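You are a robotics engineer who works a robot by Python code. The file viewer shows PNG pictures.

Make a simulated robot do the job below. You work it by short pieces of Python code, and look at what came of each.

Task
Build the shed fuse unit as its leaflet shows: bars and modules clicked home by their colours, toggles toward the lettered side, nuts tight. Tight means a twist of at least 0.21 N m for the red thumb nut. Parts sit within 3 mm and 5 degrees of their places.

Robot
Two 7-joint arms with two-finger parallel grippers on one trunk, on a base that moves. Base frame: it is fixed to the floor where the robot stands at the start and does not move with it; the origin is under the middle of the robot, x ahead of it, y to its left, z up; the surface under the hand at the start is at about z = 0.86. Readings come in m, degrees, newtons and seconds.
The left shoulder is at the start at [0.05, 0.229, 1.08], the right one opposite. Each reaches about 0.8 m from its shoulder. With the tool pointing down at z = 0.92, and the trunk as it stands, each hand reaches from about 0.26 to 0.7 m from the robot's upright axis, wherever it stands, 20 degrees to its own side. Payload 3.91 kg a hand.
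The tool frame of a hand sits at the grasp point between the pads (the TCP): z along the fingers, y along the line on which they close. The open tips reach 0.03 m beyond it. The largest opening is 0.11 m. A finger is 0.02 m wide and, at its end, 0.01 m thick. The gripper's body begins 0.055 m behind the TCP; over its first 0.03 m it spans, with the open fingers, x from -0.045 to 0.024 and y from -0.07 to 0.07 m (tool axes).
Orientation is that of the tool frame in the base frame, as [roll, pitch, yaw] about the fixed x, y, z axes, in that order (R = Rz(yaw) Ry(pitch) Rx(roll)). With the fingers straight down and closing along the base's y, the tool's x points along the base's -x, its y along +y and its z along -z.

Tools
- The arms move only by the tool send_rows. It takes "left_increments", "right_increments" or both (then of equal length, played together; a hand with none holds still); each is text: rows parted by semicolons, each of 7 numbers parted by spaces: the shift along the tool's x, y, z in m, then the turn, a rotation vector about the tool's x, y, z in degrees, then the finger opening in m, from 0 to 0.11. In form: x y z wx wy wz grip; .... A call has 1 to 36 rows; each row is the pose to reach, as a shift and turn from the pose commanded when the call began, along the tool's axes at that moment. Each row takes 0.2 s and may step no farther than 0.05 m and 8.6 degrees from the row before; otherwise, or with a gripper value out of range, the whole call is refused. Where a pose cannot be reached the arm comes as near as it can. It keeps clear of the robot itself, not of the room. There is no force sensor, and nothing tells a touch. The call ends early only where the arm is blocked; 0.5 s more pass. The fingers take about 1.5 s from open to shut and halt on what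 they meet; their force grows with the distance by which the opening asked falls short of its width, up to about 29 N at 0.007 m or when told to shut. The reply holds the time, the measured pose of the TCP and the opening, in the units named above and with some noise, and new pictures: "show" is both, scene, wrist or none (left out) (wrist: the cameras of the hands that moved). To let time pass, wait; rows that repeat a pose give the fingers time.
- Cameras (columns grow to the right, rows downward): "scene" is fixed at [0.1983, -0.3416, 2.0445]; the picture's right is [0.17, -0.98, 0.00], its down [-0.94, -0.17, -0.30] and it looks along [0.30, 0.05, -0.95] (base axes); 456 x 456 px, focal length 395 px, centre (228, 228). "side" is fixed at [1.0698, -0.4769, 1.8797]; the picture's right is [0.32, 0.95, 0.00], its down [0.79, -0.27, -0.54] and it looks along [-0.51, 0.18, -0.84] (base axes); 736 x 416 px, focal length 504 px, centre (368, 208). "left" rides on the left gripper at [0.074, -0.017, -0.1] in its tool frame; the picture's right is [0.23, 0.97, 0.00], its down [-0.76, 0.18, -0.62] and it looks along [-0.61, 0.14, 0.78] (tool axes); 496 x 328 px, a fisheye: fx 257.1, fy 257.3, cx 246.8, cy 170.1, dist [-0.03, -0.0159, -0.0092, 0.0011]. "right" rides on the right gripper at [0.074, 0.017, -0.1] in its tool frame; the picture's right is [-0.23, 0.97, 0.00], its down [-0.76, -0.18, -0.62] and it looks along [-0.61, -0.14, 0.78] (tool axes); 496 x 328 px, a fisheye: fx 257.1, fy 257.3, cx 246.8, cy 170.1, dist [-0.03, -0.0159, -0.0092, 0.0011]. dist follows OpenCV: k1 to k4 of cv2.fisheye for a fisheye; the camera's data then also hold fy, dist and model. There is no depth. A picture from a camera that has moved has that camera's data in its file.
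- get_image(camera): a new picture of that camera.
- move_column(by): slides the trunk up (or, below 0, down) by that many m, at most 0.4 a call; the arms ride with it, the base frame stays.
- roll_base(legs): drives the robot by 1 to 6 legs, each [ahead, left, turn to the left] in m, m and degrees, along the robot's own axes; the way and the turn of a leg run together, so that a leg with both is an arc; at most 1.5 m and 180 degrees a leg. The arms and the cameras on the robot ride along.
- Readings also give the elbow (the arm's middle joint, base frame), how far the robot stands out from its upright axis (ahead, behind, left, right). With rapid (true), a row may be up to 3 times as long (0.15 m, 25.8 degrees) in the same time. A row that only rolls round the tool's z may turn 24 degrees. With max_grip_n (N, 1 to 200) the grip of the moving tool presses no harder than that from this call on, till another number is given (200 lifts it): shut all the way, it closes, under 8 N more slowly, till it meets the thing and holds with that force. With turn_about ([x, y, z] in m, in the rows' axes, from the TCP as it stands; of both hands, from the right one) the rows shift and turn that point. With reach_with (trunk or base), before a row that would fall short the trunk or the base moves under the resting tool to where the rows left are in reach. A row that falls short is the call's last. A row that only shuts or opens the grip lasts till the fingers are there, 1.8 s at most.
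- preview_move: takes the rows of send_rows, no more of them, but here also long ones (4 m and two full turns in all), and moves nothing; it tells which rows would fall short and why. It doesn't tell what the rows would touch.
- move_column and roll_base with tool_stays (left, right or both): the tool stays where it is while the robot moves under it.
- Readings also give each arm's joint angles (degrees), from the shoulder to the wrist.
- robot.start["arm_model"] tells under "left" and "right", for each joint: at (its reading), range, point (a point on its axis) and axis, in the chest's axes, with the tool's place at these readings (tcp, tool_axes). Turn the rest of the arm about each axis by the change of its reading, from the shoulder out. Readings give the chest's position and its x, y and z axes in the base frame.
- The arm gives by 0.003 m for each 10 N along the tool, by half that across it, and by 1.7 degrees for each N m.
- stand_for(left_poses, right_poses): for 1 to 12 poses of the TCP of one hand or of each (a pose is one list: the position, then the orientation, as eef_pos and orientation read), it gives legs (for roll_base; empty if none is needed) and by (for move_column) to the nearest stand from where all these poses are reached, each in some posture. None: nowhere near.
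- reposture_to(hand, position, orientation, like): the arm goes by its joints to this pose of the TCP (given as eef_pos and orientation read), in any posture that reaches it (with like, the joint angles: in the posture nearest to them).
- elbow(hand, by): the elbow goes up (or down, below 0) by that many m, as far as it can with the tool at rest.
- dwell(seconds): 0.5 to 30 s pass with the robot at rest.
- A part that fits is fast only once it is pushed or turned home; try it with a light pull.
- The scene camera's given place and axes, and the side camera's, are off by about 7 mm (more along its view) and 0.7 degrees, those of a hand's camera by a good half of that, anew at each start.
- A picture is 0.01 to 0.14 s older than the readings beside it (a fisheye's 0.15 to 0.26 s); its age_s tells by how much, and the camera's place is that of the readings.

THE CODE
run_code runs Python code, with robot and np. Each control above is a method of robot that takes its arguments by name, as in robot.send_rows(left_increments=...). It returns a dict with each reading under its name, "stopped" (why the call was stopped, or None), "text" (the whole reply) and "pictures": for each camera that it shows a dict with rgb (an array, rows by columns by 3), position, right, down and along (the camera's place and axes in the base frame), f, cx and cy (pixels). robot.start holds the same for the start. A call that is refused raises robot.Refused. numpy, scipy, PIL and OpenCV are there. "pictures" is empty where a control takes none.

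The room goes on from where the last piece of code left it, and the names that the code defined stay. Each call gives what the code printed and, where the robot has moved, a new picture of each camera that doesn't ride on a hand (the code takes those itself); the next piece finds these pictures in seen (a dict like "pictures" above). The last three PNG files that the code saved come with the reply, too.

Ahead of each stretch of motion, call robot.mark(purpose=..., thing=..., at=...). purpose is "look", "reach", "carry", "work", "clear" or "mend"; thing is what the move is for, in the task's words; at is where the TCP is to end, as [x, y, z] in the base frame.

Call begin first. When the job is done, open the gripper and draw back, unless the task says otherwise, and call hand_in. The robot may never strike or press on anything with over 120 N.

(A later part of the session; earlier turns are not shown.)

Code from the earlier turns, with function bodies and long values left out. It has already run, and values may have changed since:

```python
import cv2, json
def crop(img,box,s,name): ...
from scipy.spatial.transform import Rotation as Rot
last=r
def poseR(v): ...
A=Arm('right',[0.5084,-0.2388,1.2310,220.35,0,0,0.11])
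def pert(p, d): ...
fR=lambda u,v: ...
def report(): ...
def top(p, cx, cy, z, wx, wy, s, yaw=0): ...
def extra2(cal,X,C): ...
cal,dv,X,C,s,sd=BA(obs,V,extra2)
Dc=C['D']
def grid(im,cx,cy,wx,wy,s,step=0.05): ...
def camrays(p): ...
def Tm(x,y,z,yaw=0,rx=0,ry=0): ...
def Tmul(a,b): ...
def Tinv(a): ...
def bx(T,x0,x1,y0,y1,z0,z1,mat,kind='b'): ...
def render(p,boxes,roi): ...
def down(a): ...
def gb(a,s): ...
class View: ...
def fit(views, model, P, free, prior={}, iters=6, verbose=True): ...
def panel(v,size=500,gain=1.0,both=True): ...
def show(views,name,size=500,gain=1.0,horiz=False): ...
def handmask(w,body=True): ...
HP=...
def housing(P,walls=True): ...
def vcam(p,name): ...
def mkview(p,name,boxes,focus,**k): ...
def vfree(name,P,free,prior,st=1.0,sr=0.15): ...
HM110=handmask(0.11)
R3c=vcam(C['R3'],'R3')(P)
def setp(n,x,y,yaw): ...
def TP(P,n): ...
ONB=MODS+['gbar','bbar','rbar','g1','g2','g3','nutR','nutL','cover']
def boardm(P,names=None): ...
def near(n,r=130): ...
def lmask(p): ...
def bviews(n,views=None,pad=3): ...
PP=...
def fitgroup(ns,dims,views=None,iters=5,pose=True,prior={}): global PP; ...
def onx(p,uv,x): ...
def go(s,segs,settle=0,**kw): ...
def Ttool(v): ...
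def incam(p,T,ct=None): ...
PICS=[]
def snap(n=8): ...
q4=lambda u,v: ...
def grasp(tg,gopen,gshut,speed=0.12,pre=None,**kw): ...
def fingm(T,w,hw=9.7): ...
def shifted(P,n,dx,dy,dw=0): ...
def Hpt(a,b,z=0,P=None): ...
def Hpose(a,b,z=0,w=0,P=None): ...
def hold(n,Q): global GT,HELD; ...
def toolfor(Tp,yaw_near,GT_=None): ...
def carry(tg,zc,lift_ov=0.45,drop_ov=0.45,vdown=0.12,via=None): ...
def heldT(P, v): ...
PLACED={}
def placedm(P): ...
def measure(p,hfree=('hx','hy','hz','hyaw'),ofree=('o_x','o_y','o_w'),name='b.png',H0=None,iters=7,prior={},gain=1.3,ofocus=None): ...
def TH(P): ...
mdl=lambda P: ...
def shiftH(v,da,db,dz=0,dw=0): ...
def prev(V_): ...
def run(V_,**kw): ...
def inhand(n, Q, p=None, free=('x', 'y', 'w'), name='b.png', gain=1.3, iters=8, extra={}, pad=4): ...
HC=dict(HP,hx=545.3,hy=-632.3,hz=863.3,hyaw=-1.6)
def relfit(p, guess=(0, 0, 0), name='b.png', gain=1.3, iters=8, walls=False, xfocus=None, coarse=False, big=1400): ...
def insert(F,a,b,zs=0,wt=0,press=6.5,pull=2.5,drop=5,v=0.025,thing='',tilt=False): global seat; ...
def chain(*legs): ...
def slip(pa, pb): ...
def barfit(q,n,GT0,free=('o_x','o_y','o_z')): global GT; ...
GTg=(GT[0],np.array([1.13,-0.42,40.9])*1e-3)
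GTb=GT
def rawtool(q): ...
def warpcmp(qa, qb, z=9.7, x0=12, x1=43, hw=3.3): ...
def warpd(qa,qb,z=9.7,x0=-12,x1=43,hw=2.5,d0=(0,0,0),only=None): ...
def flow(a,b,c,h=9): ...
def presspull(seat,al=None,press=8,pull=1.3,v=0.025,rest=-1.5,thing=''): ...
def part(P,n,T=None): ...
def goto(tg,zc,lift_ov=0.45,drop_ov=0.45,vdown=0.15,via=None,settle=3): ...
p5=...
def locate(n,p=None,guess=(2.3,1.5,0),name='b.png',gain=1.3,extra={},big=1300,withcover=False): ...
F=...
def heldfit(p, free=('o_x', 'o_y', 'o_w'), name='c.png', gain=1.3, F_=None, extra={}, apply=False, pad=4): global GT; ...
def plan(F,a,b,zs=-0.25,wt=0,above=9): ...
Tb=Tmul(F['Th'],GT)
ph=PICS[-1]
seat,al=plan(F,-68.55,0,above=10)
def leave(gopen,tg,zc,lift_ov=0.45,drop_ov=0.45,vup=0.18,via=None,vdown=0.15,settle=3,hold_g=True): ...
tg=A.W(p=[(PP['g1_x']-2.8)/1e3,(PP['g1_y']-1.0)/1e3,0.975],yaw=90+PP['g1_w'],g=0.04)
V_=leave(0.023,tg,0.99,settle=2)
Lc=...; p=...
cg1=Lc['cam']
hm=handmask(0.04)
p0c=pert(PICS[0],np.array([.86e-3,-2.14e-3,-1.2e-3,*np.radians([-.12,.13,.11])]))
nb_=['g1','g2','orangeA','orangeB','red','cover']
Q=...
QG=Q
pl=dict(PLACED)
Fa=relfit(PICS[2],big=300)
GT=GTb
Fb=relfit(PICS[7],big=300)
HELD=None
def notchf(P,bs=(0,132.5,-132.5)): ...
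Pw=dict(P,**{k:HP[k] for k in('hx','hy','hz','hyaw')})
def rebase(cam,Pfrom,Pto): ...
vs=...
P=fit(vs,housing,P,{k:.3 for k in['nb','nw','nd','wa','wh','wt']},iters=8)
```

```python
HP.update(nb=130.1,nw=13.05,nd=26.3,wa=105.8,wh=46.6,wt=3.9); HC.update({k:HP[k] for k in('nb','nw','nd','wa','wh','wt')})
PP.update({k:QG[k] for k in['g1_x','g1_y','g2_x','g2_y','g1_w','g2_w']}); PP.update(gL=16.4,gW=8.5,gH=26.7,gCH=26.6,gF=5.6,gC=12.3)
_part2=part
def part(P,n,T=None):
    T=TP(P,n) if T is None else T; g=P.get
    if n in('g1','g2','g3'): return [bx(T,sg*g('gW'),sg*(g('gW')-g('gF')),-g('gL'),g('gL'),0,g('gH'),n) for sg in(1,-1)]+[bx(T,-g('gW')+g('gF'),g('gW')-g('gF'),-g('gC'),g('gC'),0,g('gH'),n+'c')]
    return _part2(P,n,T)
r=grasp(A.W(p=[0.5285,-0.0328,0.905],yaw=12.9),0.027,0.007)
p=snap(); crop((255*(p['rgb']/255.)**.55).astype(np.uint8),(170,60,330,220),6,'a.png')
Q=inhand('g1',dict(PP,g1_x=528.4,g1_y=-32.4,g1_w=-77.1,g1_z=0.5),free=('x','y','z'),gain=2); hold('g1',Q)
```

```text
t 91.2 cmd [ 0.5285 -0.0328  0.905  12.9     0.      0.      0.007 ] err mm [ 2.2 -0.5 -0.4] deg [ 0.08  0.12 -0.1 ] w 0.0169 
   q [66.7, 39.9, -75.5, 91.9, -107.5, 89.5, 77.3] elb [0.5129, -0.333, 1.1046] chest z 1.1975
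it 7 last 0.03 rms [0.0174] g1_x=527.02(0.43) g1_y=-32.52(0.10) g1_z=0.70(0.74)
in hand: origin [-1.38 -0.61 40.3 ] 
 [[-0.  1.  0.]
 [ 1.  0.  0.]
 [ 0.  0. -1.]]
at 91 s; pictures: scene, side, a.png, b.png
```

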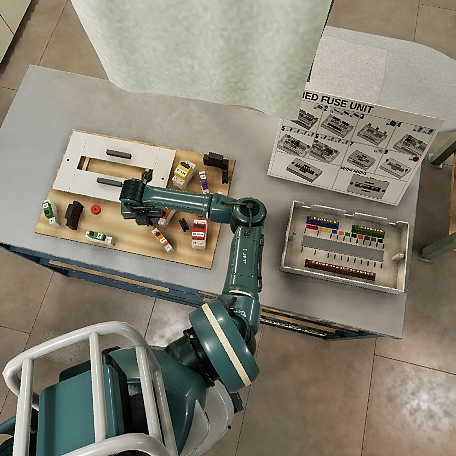

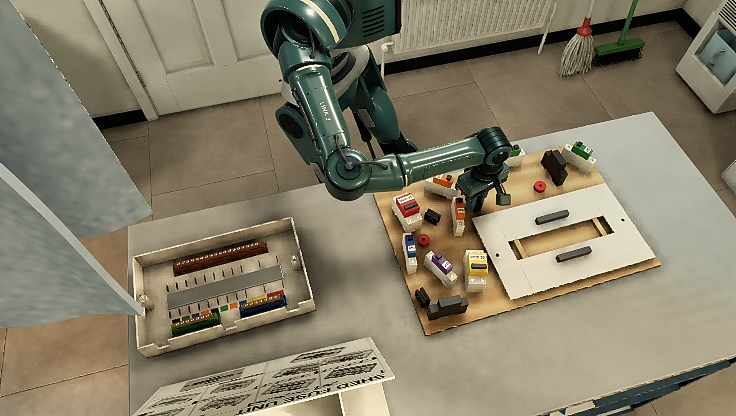

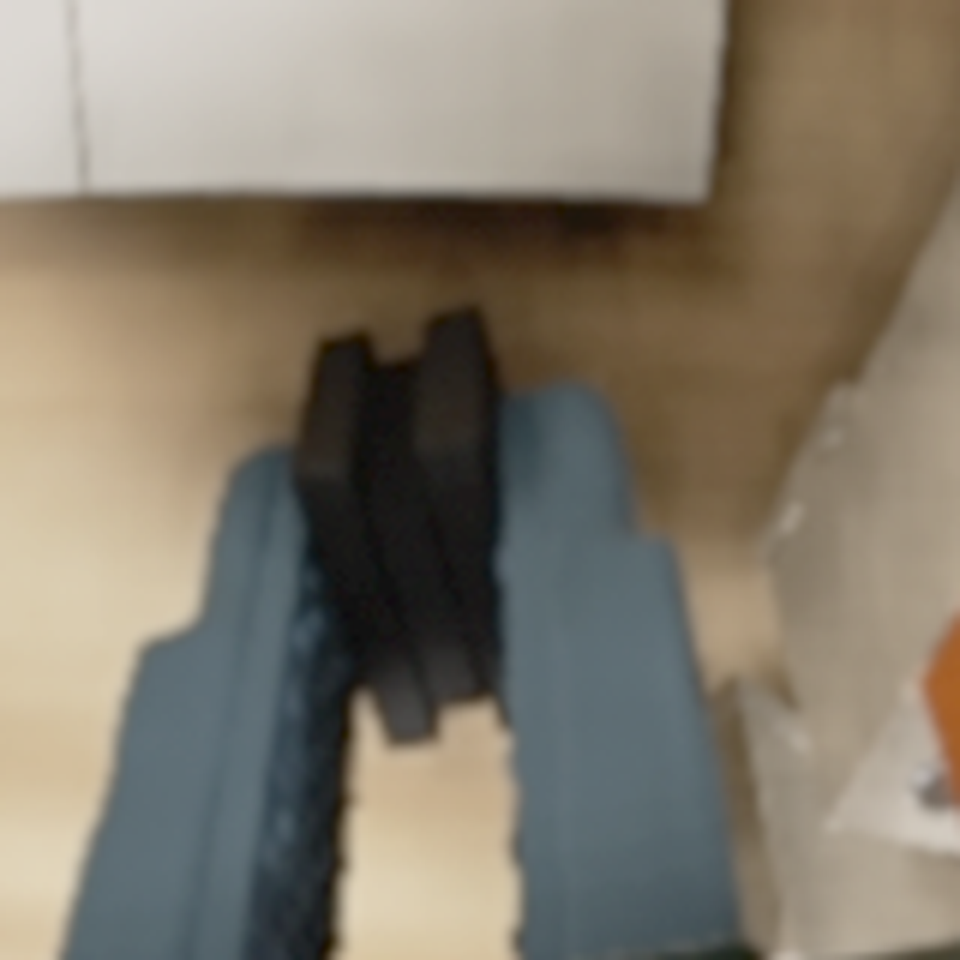

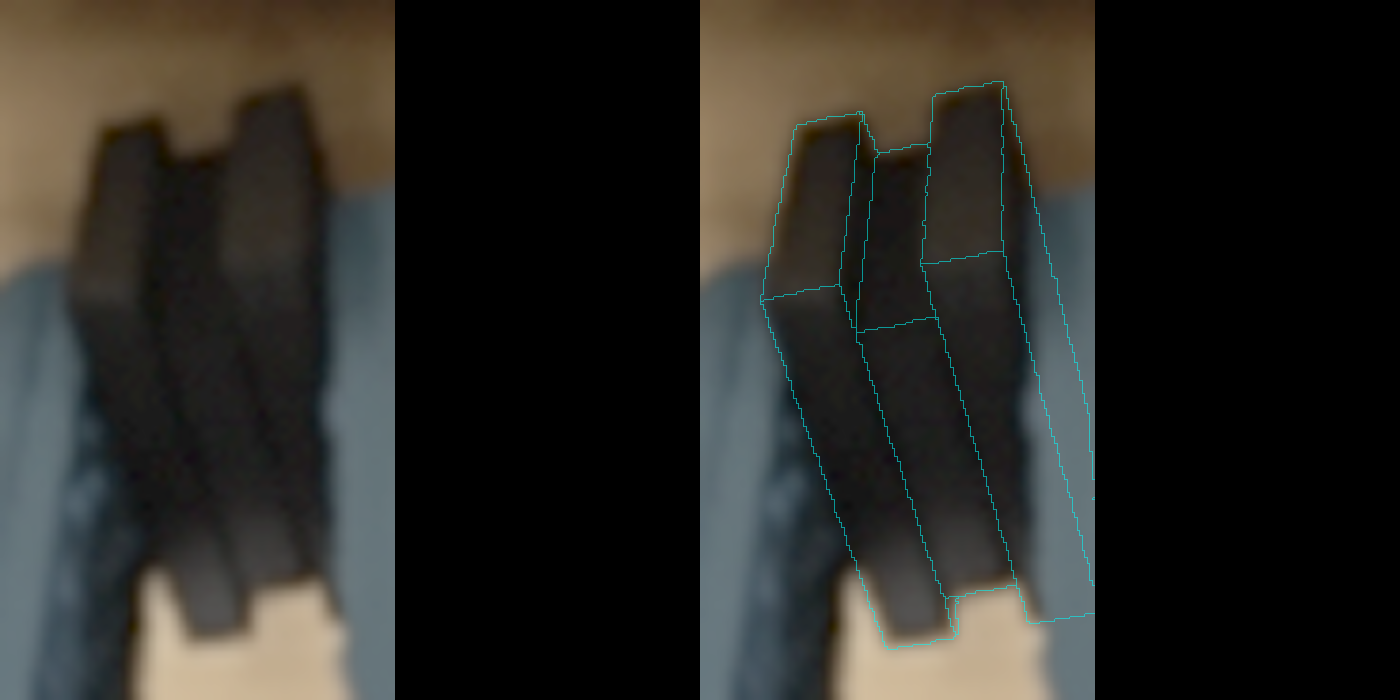

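```python
GT=(GT[0],np.array([-1.5,-0.5,40.5])*1e-3)
HC.update(hx=545.8,hy=-631.6,hz=864.0,hyaw=-1.6)
tg=toolfor(Hpose(103.85,130.1,54,P=HC),88); sg=carry(tg,1.0,lift_ov=0.35,vdown=0.08,drop_ov=0.4)
if A.preview(sg).startswith('every'):
    robot.mark(purpose='carry',thing='first grommet',at=[float(tg[0]),float(tg[1]),0.925])
    r=A.go(sg,settle=3); p=snap(); F=relfit(p,coarse=True,walls=True,gain=1.5)
crop((255*(p['rgb']/255.)**.7).astype(np.uint8),(170,60,330,220),6,'a.png')
```

```text
18 rows: every row is in reach
t 95.5 cmd [ 0.6538 -0.503   0.9585 88.4     0.      0.      0.007 ] err mm [0.2 1.1 0.5] deg [-0.09  0.2  -0.1 ] w 0.0169 
   q [60.7, 103.0, -77.0, 87.2, -82.6, 75.0, -64.1] elb [0.3818, -0.6035, 1.2267] chest z 1.1968
it 8 last 0.39 rms [0.0219] v_h_0=1.73(0.13) v_h_1=1.54(0.13) v_h_2=-0.21(0.12) v_h_3=0.19(0.03) v_h_4=-0.22(0.03) v_h_5=-0.01(0.02)
tool - cmd mm [ 1.   -1.02  0.84] deg [ 0.23  0.12 -0.13]
g1 in housing frame: a,b,z [104.79 129.27  54.84] yaw,ry,rx [-0.13  0.13  0.23]
at 96 s; pictures: scene, side, b.png, a.png
```

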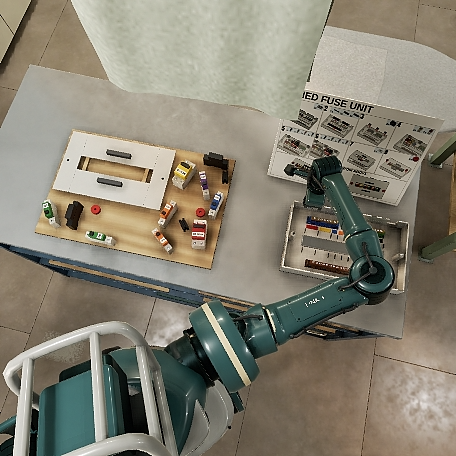

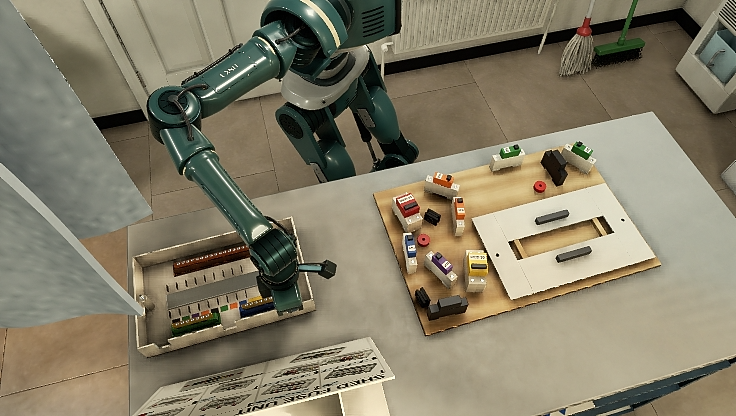

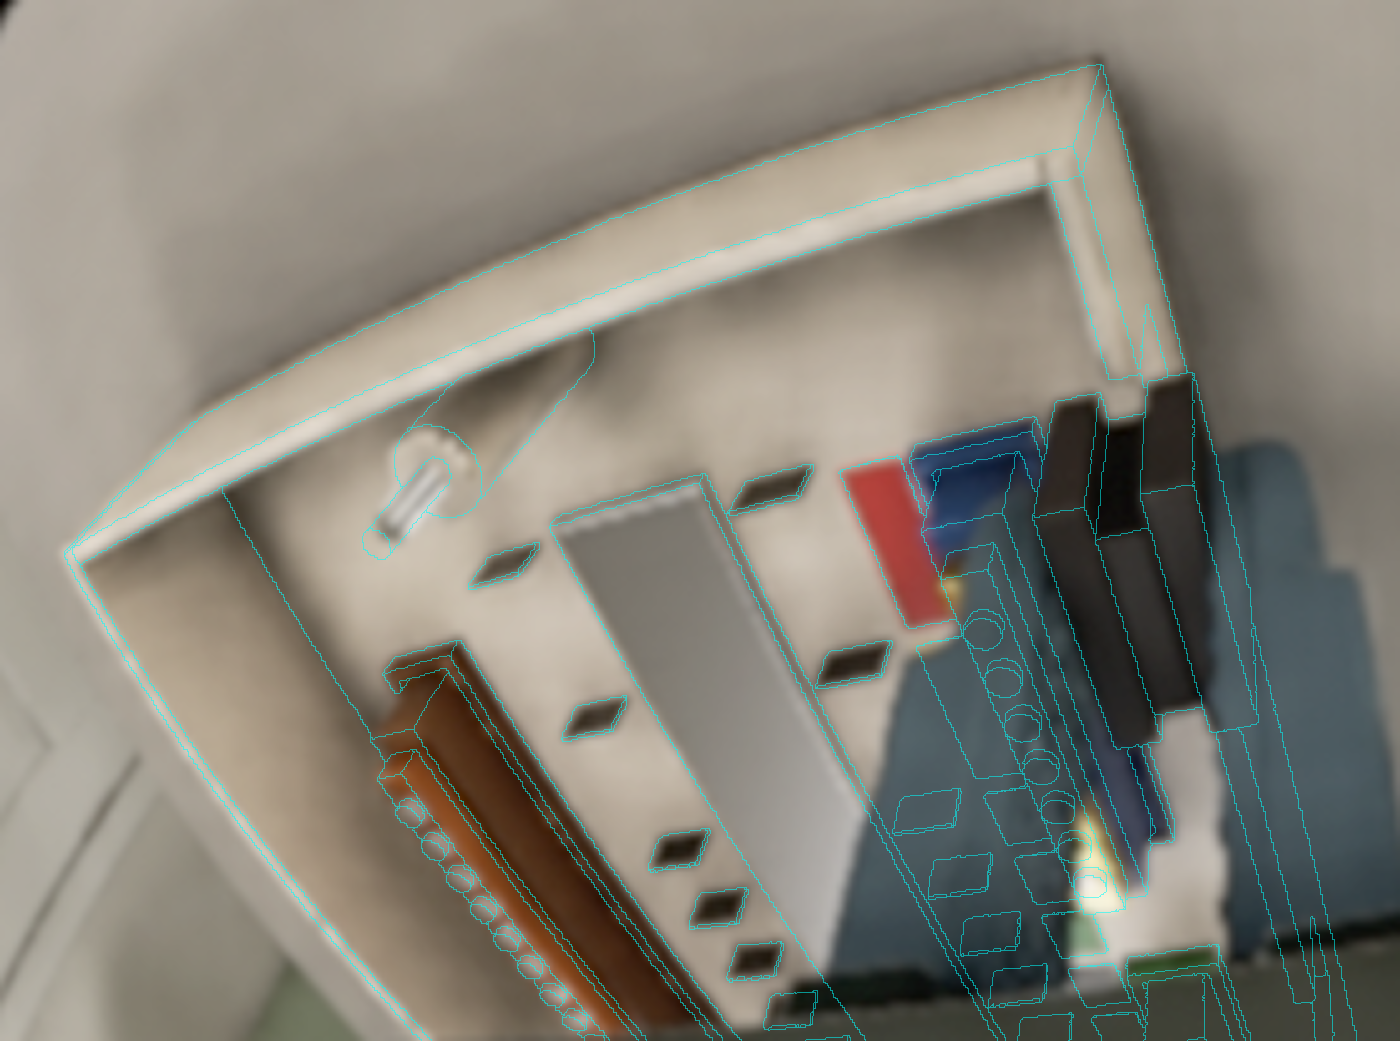

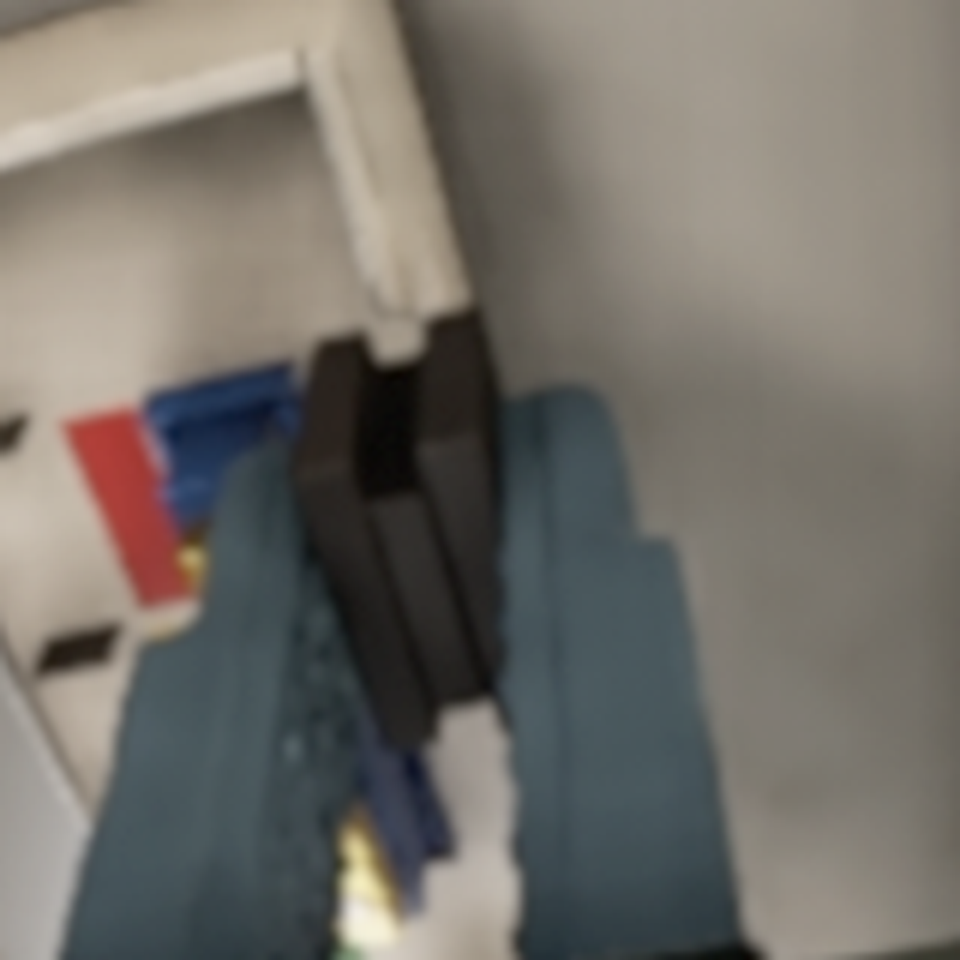

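```python
def heldmask(p,k=5): return cv2.dilate((down((render(p,part(PP,HELD,Tmul(Ttool(p['cmd']),GT)),(0,0,496,328))>0).astype(np.float32))>0).astype(np.uint8),np.ones((k,k),np.uint8))>0
P=dict(F['P']); hm=handmask(p['w'])|heldmask(p)
v=View(F['cam'],None,[bx(TH(P),70,108,135,177,-4,49,'x')],hide=hm,hp=2.0)
P1=fit([v],lambda P:housing(P)+placedm(P),P,{'wa':.3,'wb':.3,'wh':.3,'wt':.3,'nb':.3},iters=8)
show([v],'a.png',700,horiz=True)
_=heldfit(p,free=('o_x','o_y','o_z'),gain=2)
```

```text
it 8 last 0.42 rms [0.0144] wa=105.44(0.07) wb=174.17(0.07) wh=47.75(0.40) wt=3.59(0.10) nb=131.44(0.37)
it 8 last 0.04 rms [0.0128] o_x=-0.16(0.06) o_y=0.28(0.13) o_z=0.82(0.25)
refit: in tool [-1.22 -0.66 39.68] in housing [104.62 129.55  55.66] [-0.13  0.13  0.23]
at 96 s; pictures: a.png, c.png
```

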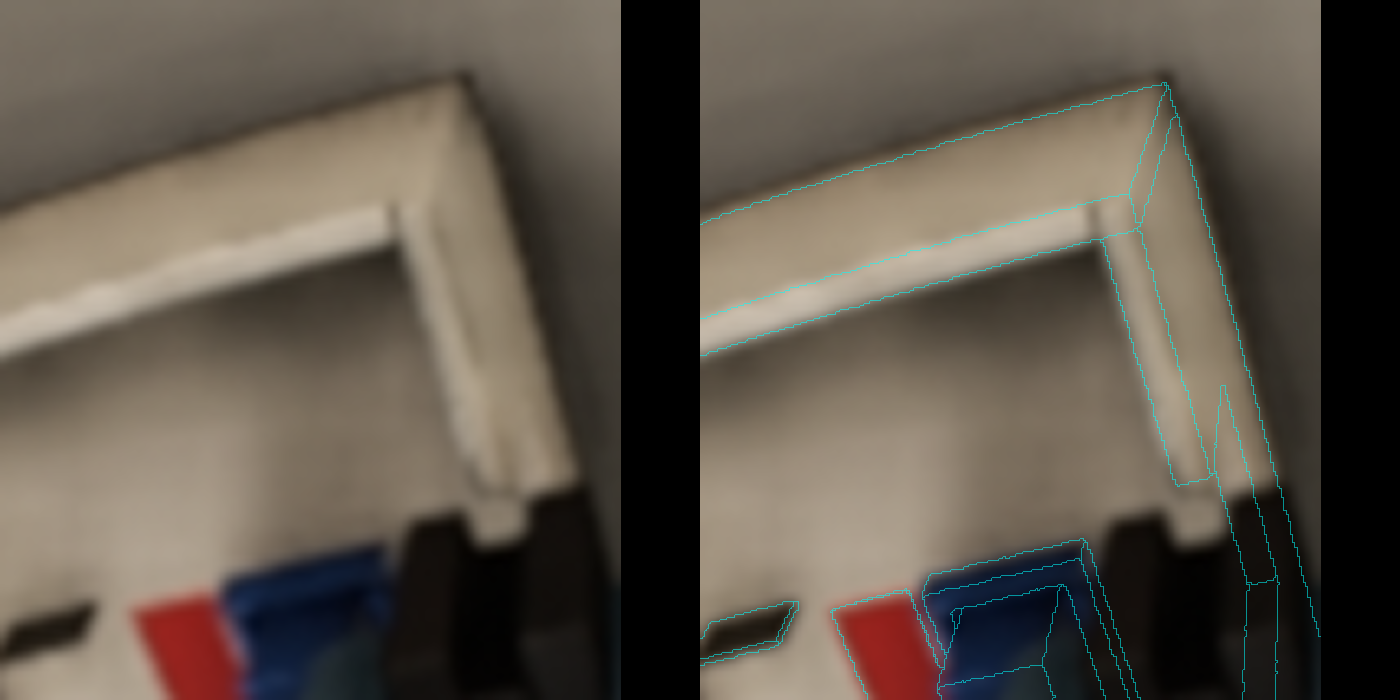

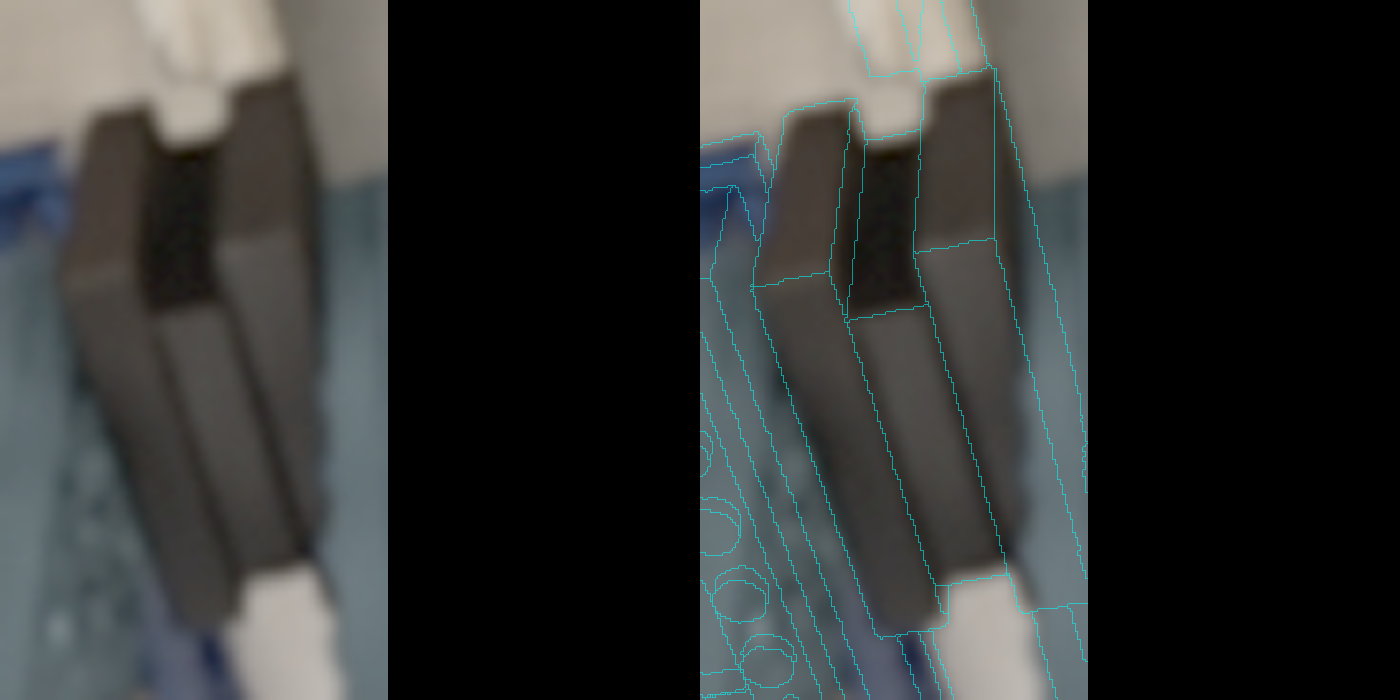

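```python
HP.update(wa=105.55,wt=3.7,wh=47.3,nd=26.5,nb=130.0); HC.update({k:HP[k] for k in('nb','nw','nd','wa','wh','wt')})
GT=(GT[0],np.array([-1.4,-0.58,40.2])*1e-3); Tb=Tmul(F['Th'],GT); F.update(pos=Tb[1]*1e3); ph=PICS[-1]
seat,al=plan(F,103.7,130.05,zs=20.8,above=30.5)
robot.mark(purpose='carry',thing='first grommet into the left notch',at=list(seat[:3]))
r=A.go([(al,0.03),(shiftH(seat,0,0,20),0.025,0.15)],settle=2); p=snap(); F1=relfit(p,guess=(1,-1,0.8),walls=True,gain=1.5,big=900); print(slip(ph,p))
```

```text
t 97.2 cmd [ 0.6528 -0.5022  0.9442 88.5324  0.      0.      0.007 ] err mm [ 0.9 -0.6  0.3] deg [-0.09  0.2  -0.23] w 0.0169 
   q [59.6, 102.5, -78.6, 87.1, -82.4, 72.3, -63.9] elb [0.3845, -0.6012, 1.2244] chest z 1.1968
it 8 last 0.09 rms [0.0215] v_h_0=0.49(0.12) v_h_1=0.43(0.11) v_h_2=0.37(0.12) v_h_3=0.25(0.03) v_h_4=-0.35(0.03) v_h_5=0.09(0.02)
tool - cmd mm [ 0.66 -1.02  0.43] deg [ 0.3   0.15 -0.29]
g1 in housing frame: a,b,z [103.34 130.1   40.38] yaw,ry,rx [-0.16  0.16  0.3 ]
[-0.09  0.23]
at 97 s; pictures: scene, side, b.png
```

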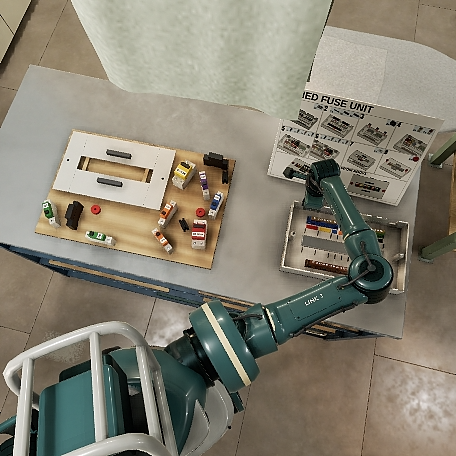

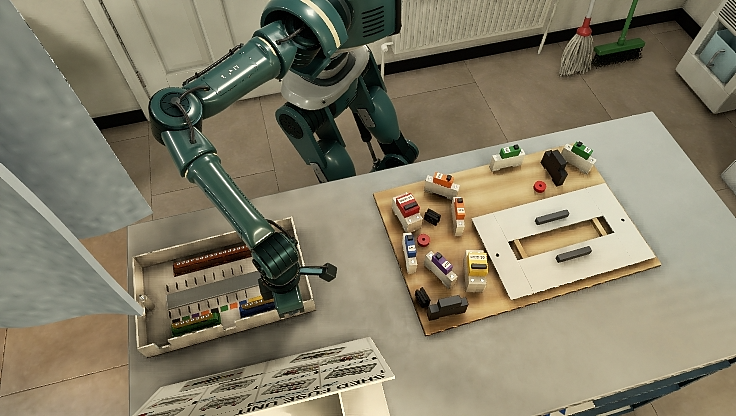

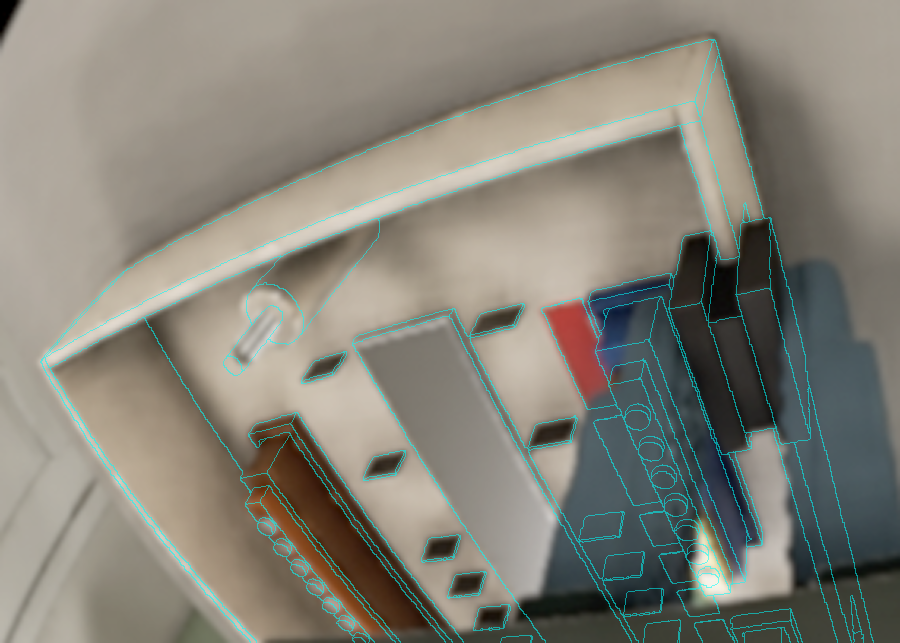

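```python
seat,_=plan(F1,103.6,130.05,zs=20.8); seat[3]=A.v[3]
robot.mark(purpose='work',thing='press the first grommet home',at=list(seat[:3]))
r=A.go([(shiftH(seat,0,0,-7),0.035)],settle=2); p=snap(); F2=relfit(p,guess=(0.7,-1,7.4),walls=True,gain=1.5,big=900,coarse=True); print(slip(ph,p))
```

```text
t 98.9 cmd [ 0.6531 -0.5023  0.9176 88.5324  0.      0.      0.007 ] err mm [ 1.6 -0.9  7.9] deg [-0.1   0.1  -0.33] w 0.0169 
   q [58.1, 101.1, -80.6, 85.9, -82.1, 68.8, -64.1] elb [0.3919, -0.598, 1.2209] chest z 1.1959
it 8 last 0.22 rms [0.0222] v_h_0=-0.06(0.11) v_h_1=0.29(0.09) v_h_2=-0.27(0.12) v_h_3=0.11(0.03) v_h_4=-0.26(0.03) v_h_5=0.28(0.02)
tool - cmd mm [ 0.11 -0.68  7.64] deg [ 0.11 -0.   -0.39]
g1 in housing frame: a,b,z [103.14 130.25  21.01] yaw,ry,rx [-0.25 -0.    0.11]
Traceback (most recent call last):
  File "code71", line 4, in <module>
    r=A.go([(shiftH(seat,0,0,-7),0.035)],settle=2); p=snap(); F2=relfit(p,guess=(0.7,-1,7.4),walls=True,gain=1.5,big=900,coarse=True); print(slip(ph,p))
                                                                                                                                             ~~~~^^^^^^
  File "code46", line 7, in slip
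    _,W=cv2.findTransformECC(a,b,np.eye(2,3,dtype=np.float32),cv2.MOTION_TRANSLATION,(3,60,1e-5),m.astype(np.uint8),1); return np.round(W[:,2],2)
        ~~~~~~~~~~~~~~~~~~~~^^^^^^^^^^^^^^^^^^^^^^^^^^^^^^^^^^^^^^^^^^^^^^^^^^^^^^^^^^^^^^^^^^^^^^^^^^^^^^^^^^^^^^^^^^
cv2.error: OpenCV(4.12.0) /io/opencv/modules/video/src/ecc.cpp:589: error: (-7:Iterations do not converge) The algorithm stopped before its convergence. The correlation is going to be minimized. Images may be uncorrelated or non-overlapped in function 'findTransformECC'
at 99 s; pictures: scene, side, b.png
```

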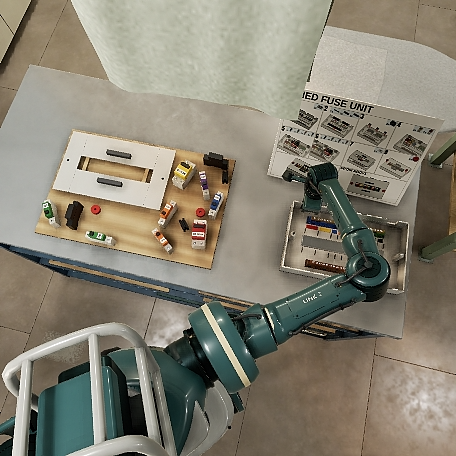

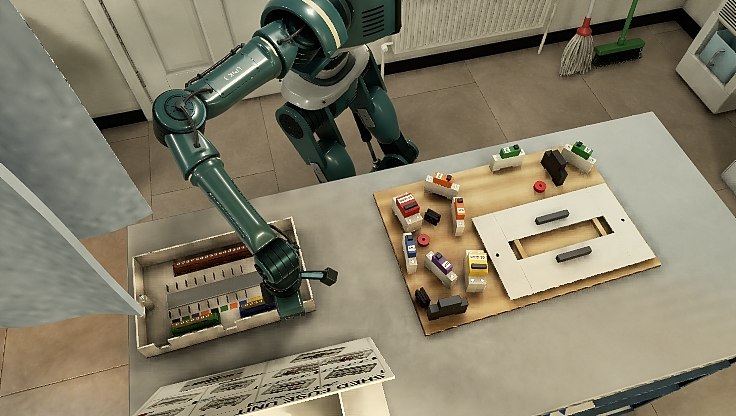

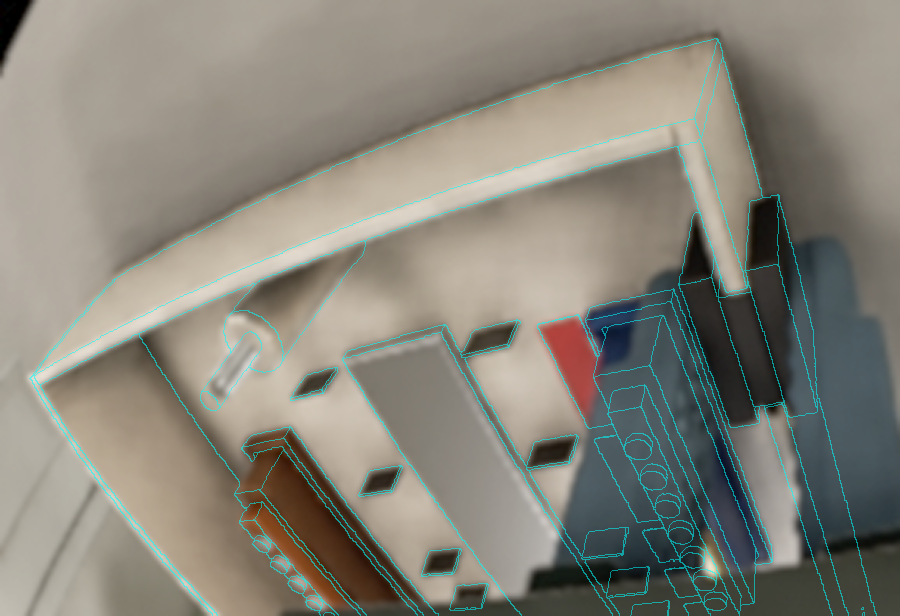

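```python
def pullonly(seat,frm,pull=1.3,rest=-1.5,thing=''):
    robot.mark(purpose='work',thing='light pull on the '+thing,at=list(seat[:3])); f=lambda z:shiftH(seat,0,0,z)
    V_=np.vstack([f(-frm*0.6),f(-frm*0.15),f(pull*0.6),f(pull),f(pull),f(rest),f(rest)])
    t0=last['time']; r=A.send(V_); print('extra time',round(r['time']-t0-0.2*len(V_),2)); return r
seat=shiftH(A.v,0,0,7.2)
r=pullonly(seat,7.2,thing='first grommet'); p=snap(); F3=relfit(p,guess=(0.1,-0.7,1.9),walls=True,gain=1.5,big=700)
_=heldfit(p,free=('o_z',),F_=F3,gain=2)
```

```text
t 100.4 cmd [ 0.6531 -0.5023  0.9233 88.5324  0.      0.      0.007 ] err mm [1.2 0.8 2.9] deg [-0.1   0.1  -0.23] w 0.0169 
   q [58.0, 101.2, -80.4, 86.1, -82.1, 68.9, -64.1] elb [0.3919, -0.598, 1.2209] chest z 1.1972
extra time 0.1
it 8 last 0.13 rms [0.0219] v_h_0=1.90(0.11) v_h_1=0.33(0.10) v_h_2=-0.32(0.12) v_h_3=0.06(0.03) v_h_4=-0.41(0.03) v_h_5=0.05(0.02)
tool - cmd mm [ 1.05 -0.89  2.28] deg [ 0.13  0.27 -0.3 ]
g1 in housing frame: a,b,z [103.9  130.07  21.35] yaw,ry,rx [-0.16  0.27  0.13]
it 2 last 0.03 rms [0.029] o_z=-0.07(0.25)
refit: in tool [-1.4  -0.58 40.27] in housing [103.9  130.07  21.29] [-0.16  0.27  0.13]
at 100 s; pictures: scene, side, b.png, c.png
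```

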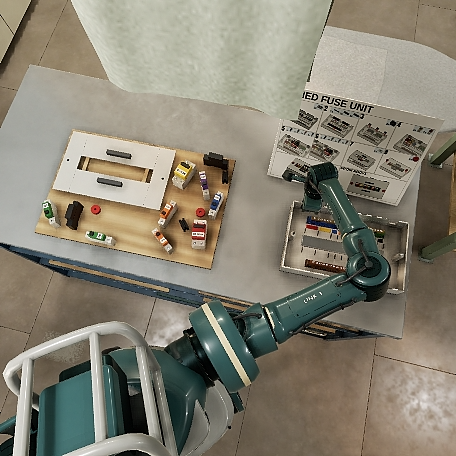

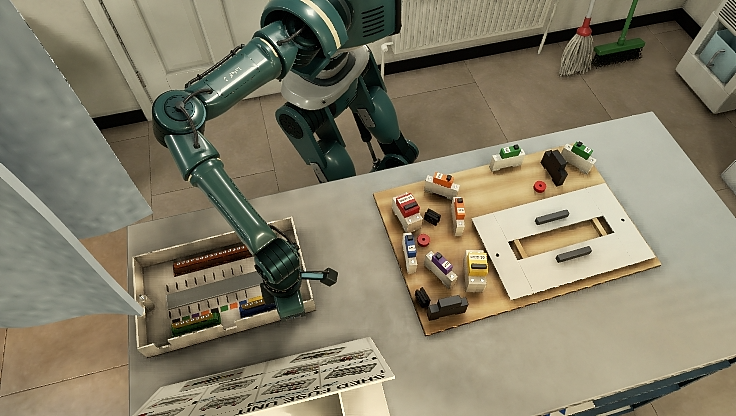

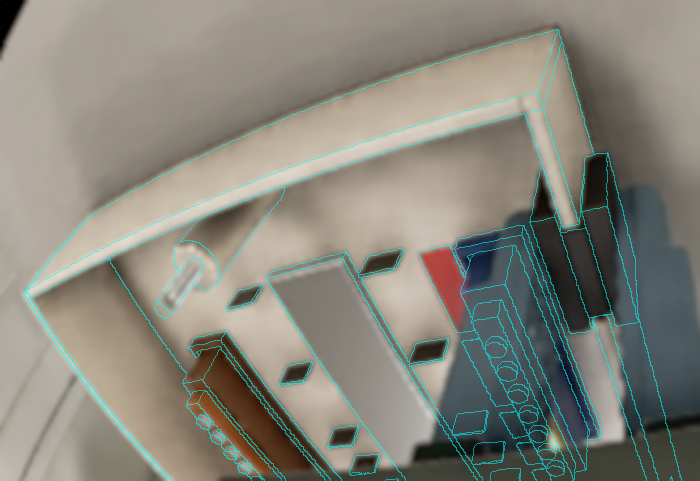

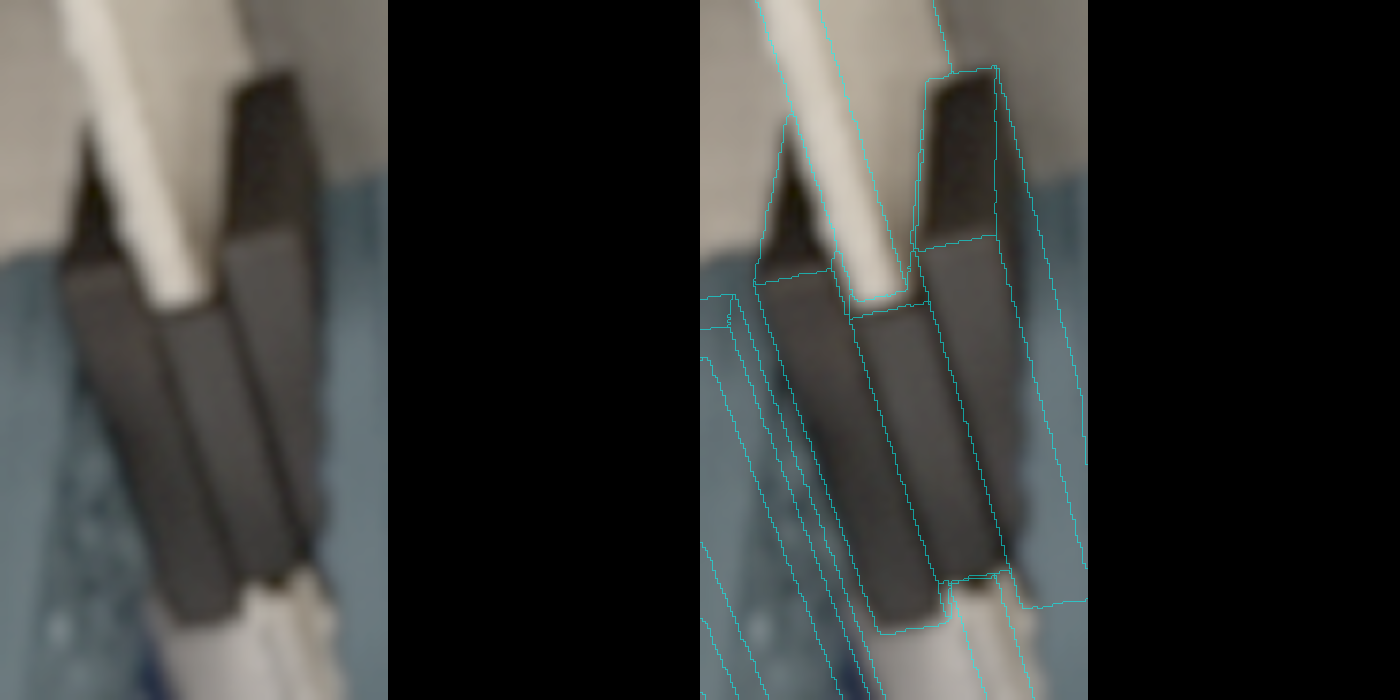

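```python
f=lambda z:shiftH(seat,0,0,z)
V_=np.vstack([f(0.8),f(2.2),f(2.2),f(2.2),f(-2),f(-5)]); t0=last['time']; r=A.send(V_); print('extra time',round(r['time']-t0-0.2*len(V_),2))
p=snap(); F4=relfit(p,guess=(0.6,-0.8,6.5),walls=True,gain=1.5,big=700,coarse=True)
_=heldfit(p,free=('o_z',),F_=F4,gain=2)
```

```text
t 101.9 cmd [ 0.6531 -0.5023  0.9198 88.5324  0.      0.      0.007 ] err mm [0.9 0.8 6.3] deg [-0.   -0.1  -0.33] w 0.0169 
   q [57.8, 101.2, -80.3, 86.0, -82.1, 68.6, -64.0] elb [0.3912, -0.6003, 1.2221] chest z 1.1967
extra time 0.3
it 8 last 0.33 rms [0.0219] v_h_0=1.05(0.11) v_h_1=-0.29(0.10) v_h_2=1.07(0.12) v_h_3=0.20(0.03) v_h_4=-0.38(0.03) v_h_5=0.14(0.02)
tool - cmd mm [ 0.74 -0.91  5.2 ] deg [ 0.25  0.15 -0.35]
g1 in housing frame: a,b,z [103.68 130.13  20.77] yaw,ry,rx [-0.22  0.16  0.24]
it 1 last 0.07 rms [0.0305] o_z=-0.02(0.25)
refit: in tool [-1.4  -0.58 40.22] in housing [103.68 130.13  20.74] [-0.22  0.16  0.24]
at 102 s; pictures: scene, side, b.png, c.png
```

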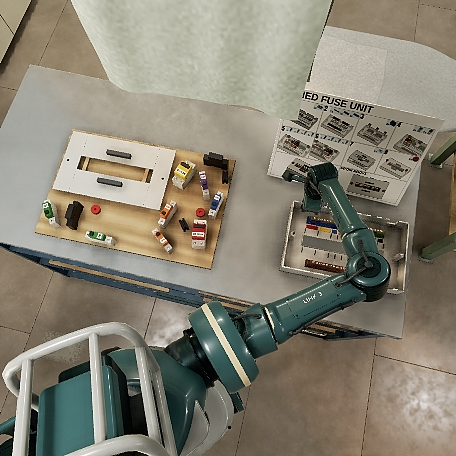

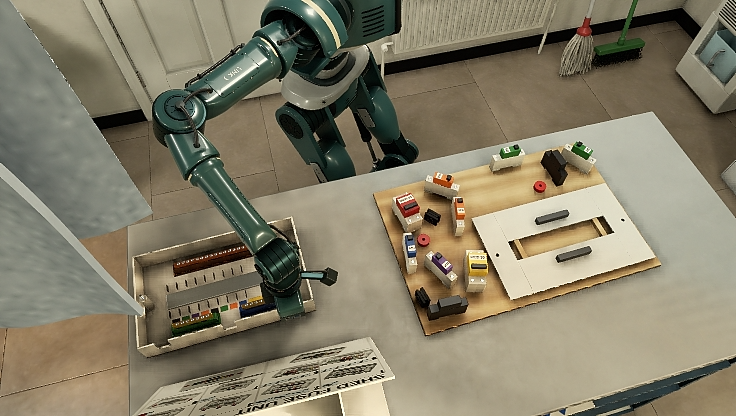

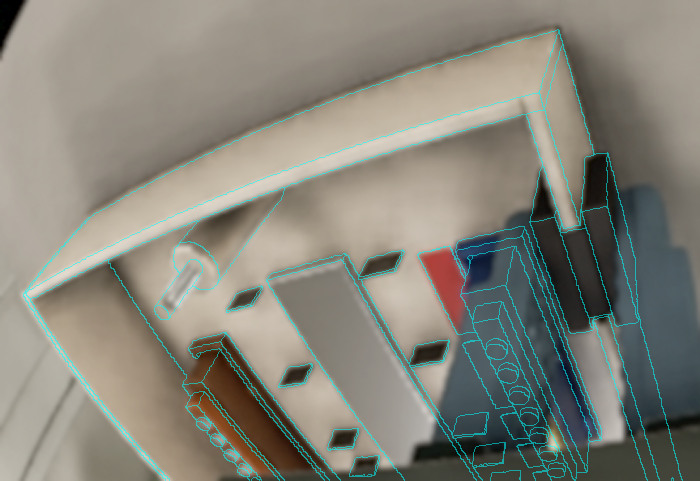

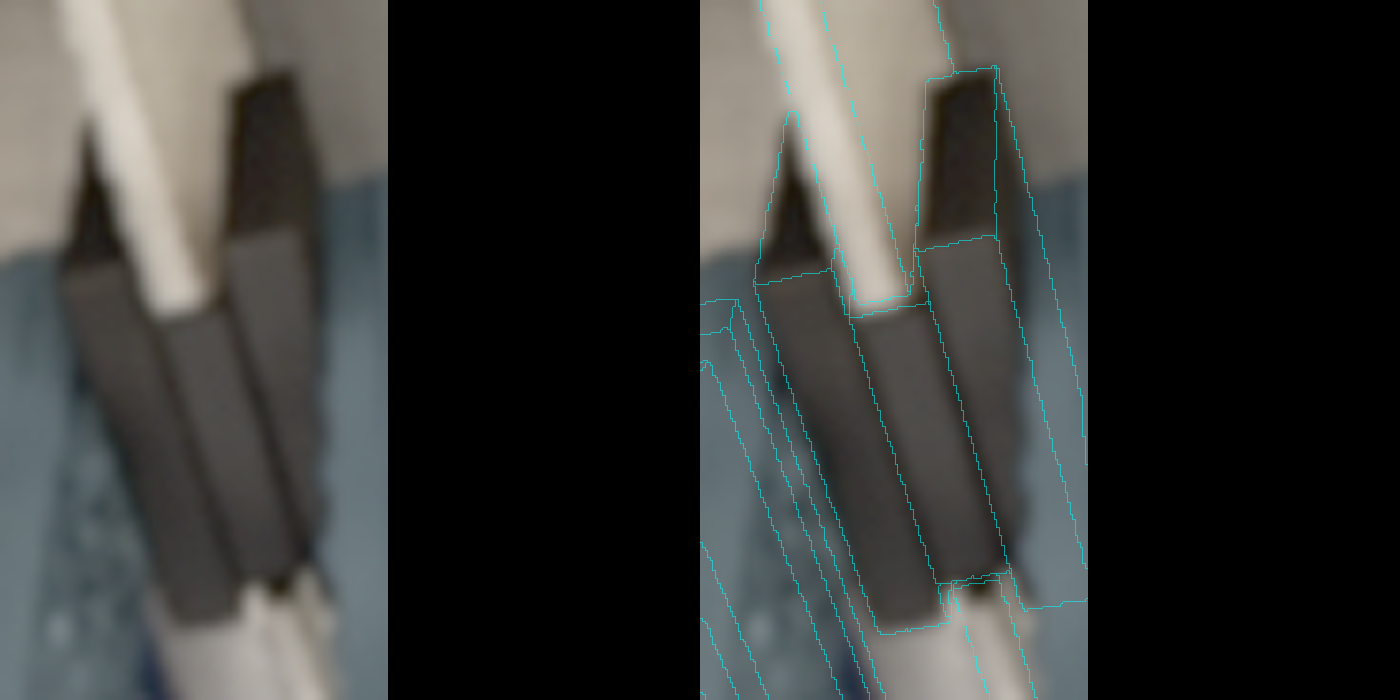

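```python
def pullend(seat,frm,pull=1.7,thing=''):
    robot.mark(purpose='work',thing='light pull on the '+thing,at=list(seat[:3])); f=lambda z:shiftH(seat,0,0,z)
    V_=np.vstack([f(-frm*0.55),f(-frm*0.05),f(pull*0.8),f(pull),f(pull),f(pull)])
    t0=last['time']; r=A.send(V_); print('extra time',round(r['time']-t0-0.2*len(V_),2)); return r
r=pullend(seat,5,thing='first grommet'); p=snap(); F5=relfit(p,guess=(0.7,-0.8,-0.5),walls=True,gain=1.5,big=700); print(rawtool(p)[1]-p['cmd'][:3])
_=heldfit(p,free=('o_z',),F_=F5,gain=2)
```

```text
t 103.1 cmd [ 0.6531 -0.5023  0.9265 88.5324  0.      0.      0.007 ] err mm [1.6 1.5 1.1] deg [-0.19  0.21 -0.33] w 0.0169 
   q [57.8, 101.4, -79.9, 86.2, -82.1, 69.2, -64.0] elb [0.3893, -0.5988, 1.2223] chest z 1.1963
extra time -0.0
it 8 last 0.21 rms [0.0218] v_h_0=1.13(0.10) v_h_1=-0.15(0.10) v_h_2=0.34(0.12) v_h_3=0.04(0.03) v_h_4=-0.42(0.03) v_h_5=0.04(0.02)
tool - cmd mm [ 0.88 -0.86 -0.9 ] deg [ 0.11  0.28 -0.29]
g1 in housing frame: a,b,z [103.72 130.09  21.38] yaw,ry,rx [-0.16  0.28  0.11]
[ 0.0015 -0.0006  0.0017]
it 2 last 0.06 rms [0.0276] o_z=-0.12(0.24)
refit: in tool [-1.4  -0.58 40.32] in housing [103.72 130.09  21.26] [-0.16  0.28  0.11]
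at 103 s; pictures: scene, side, b.png, c.png
```

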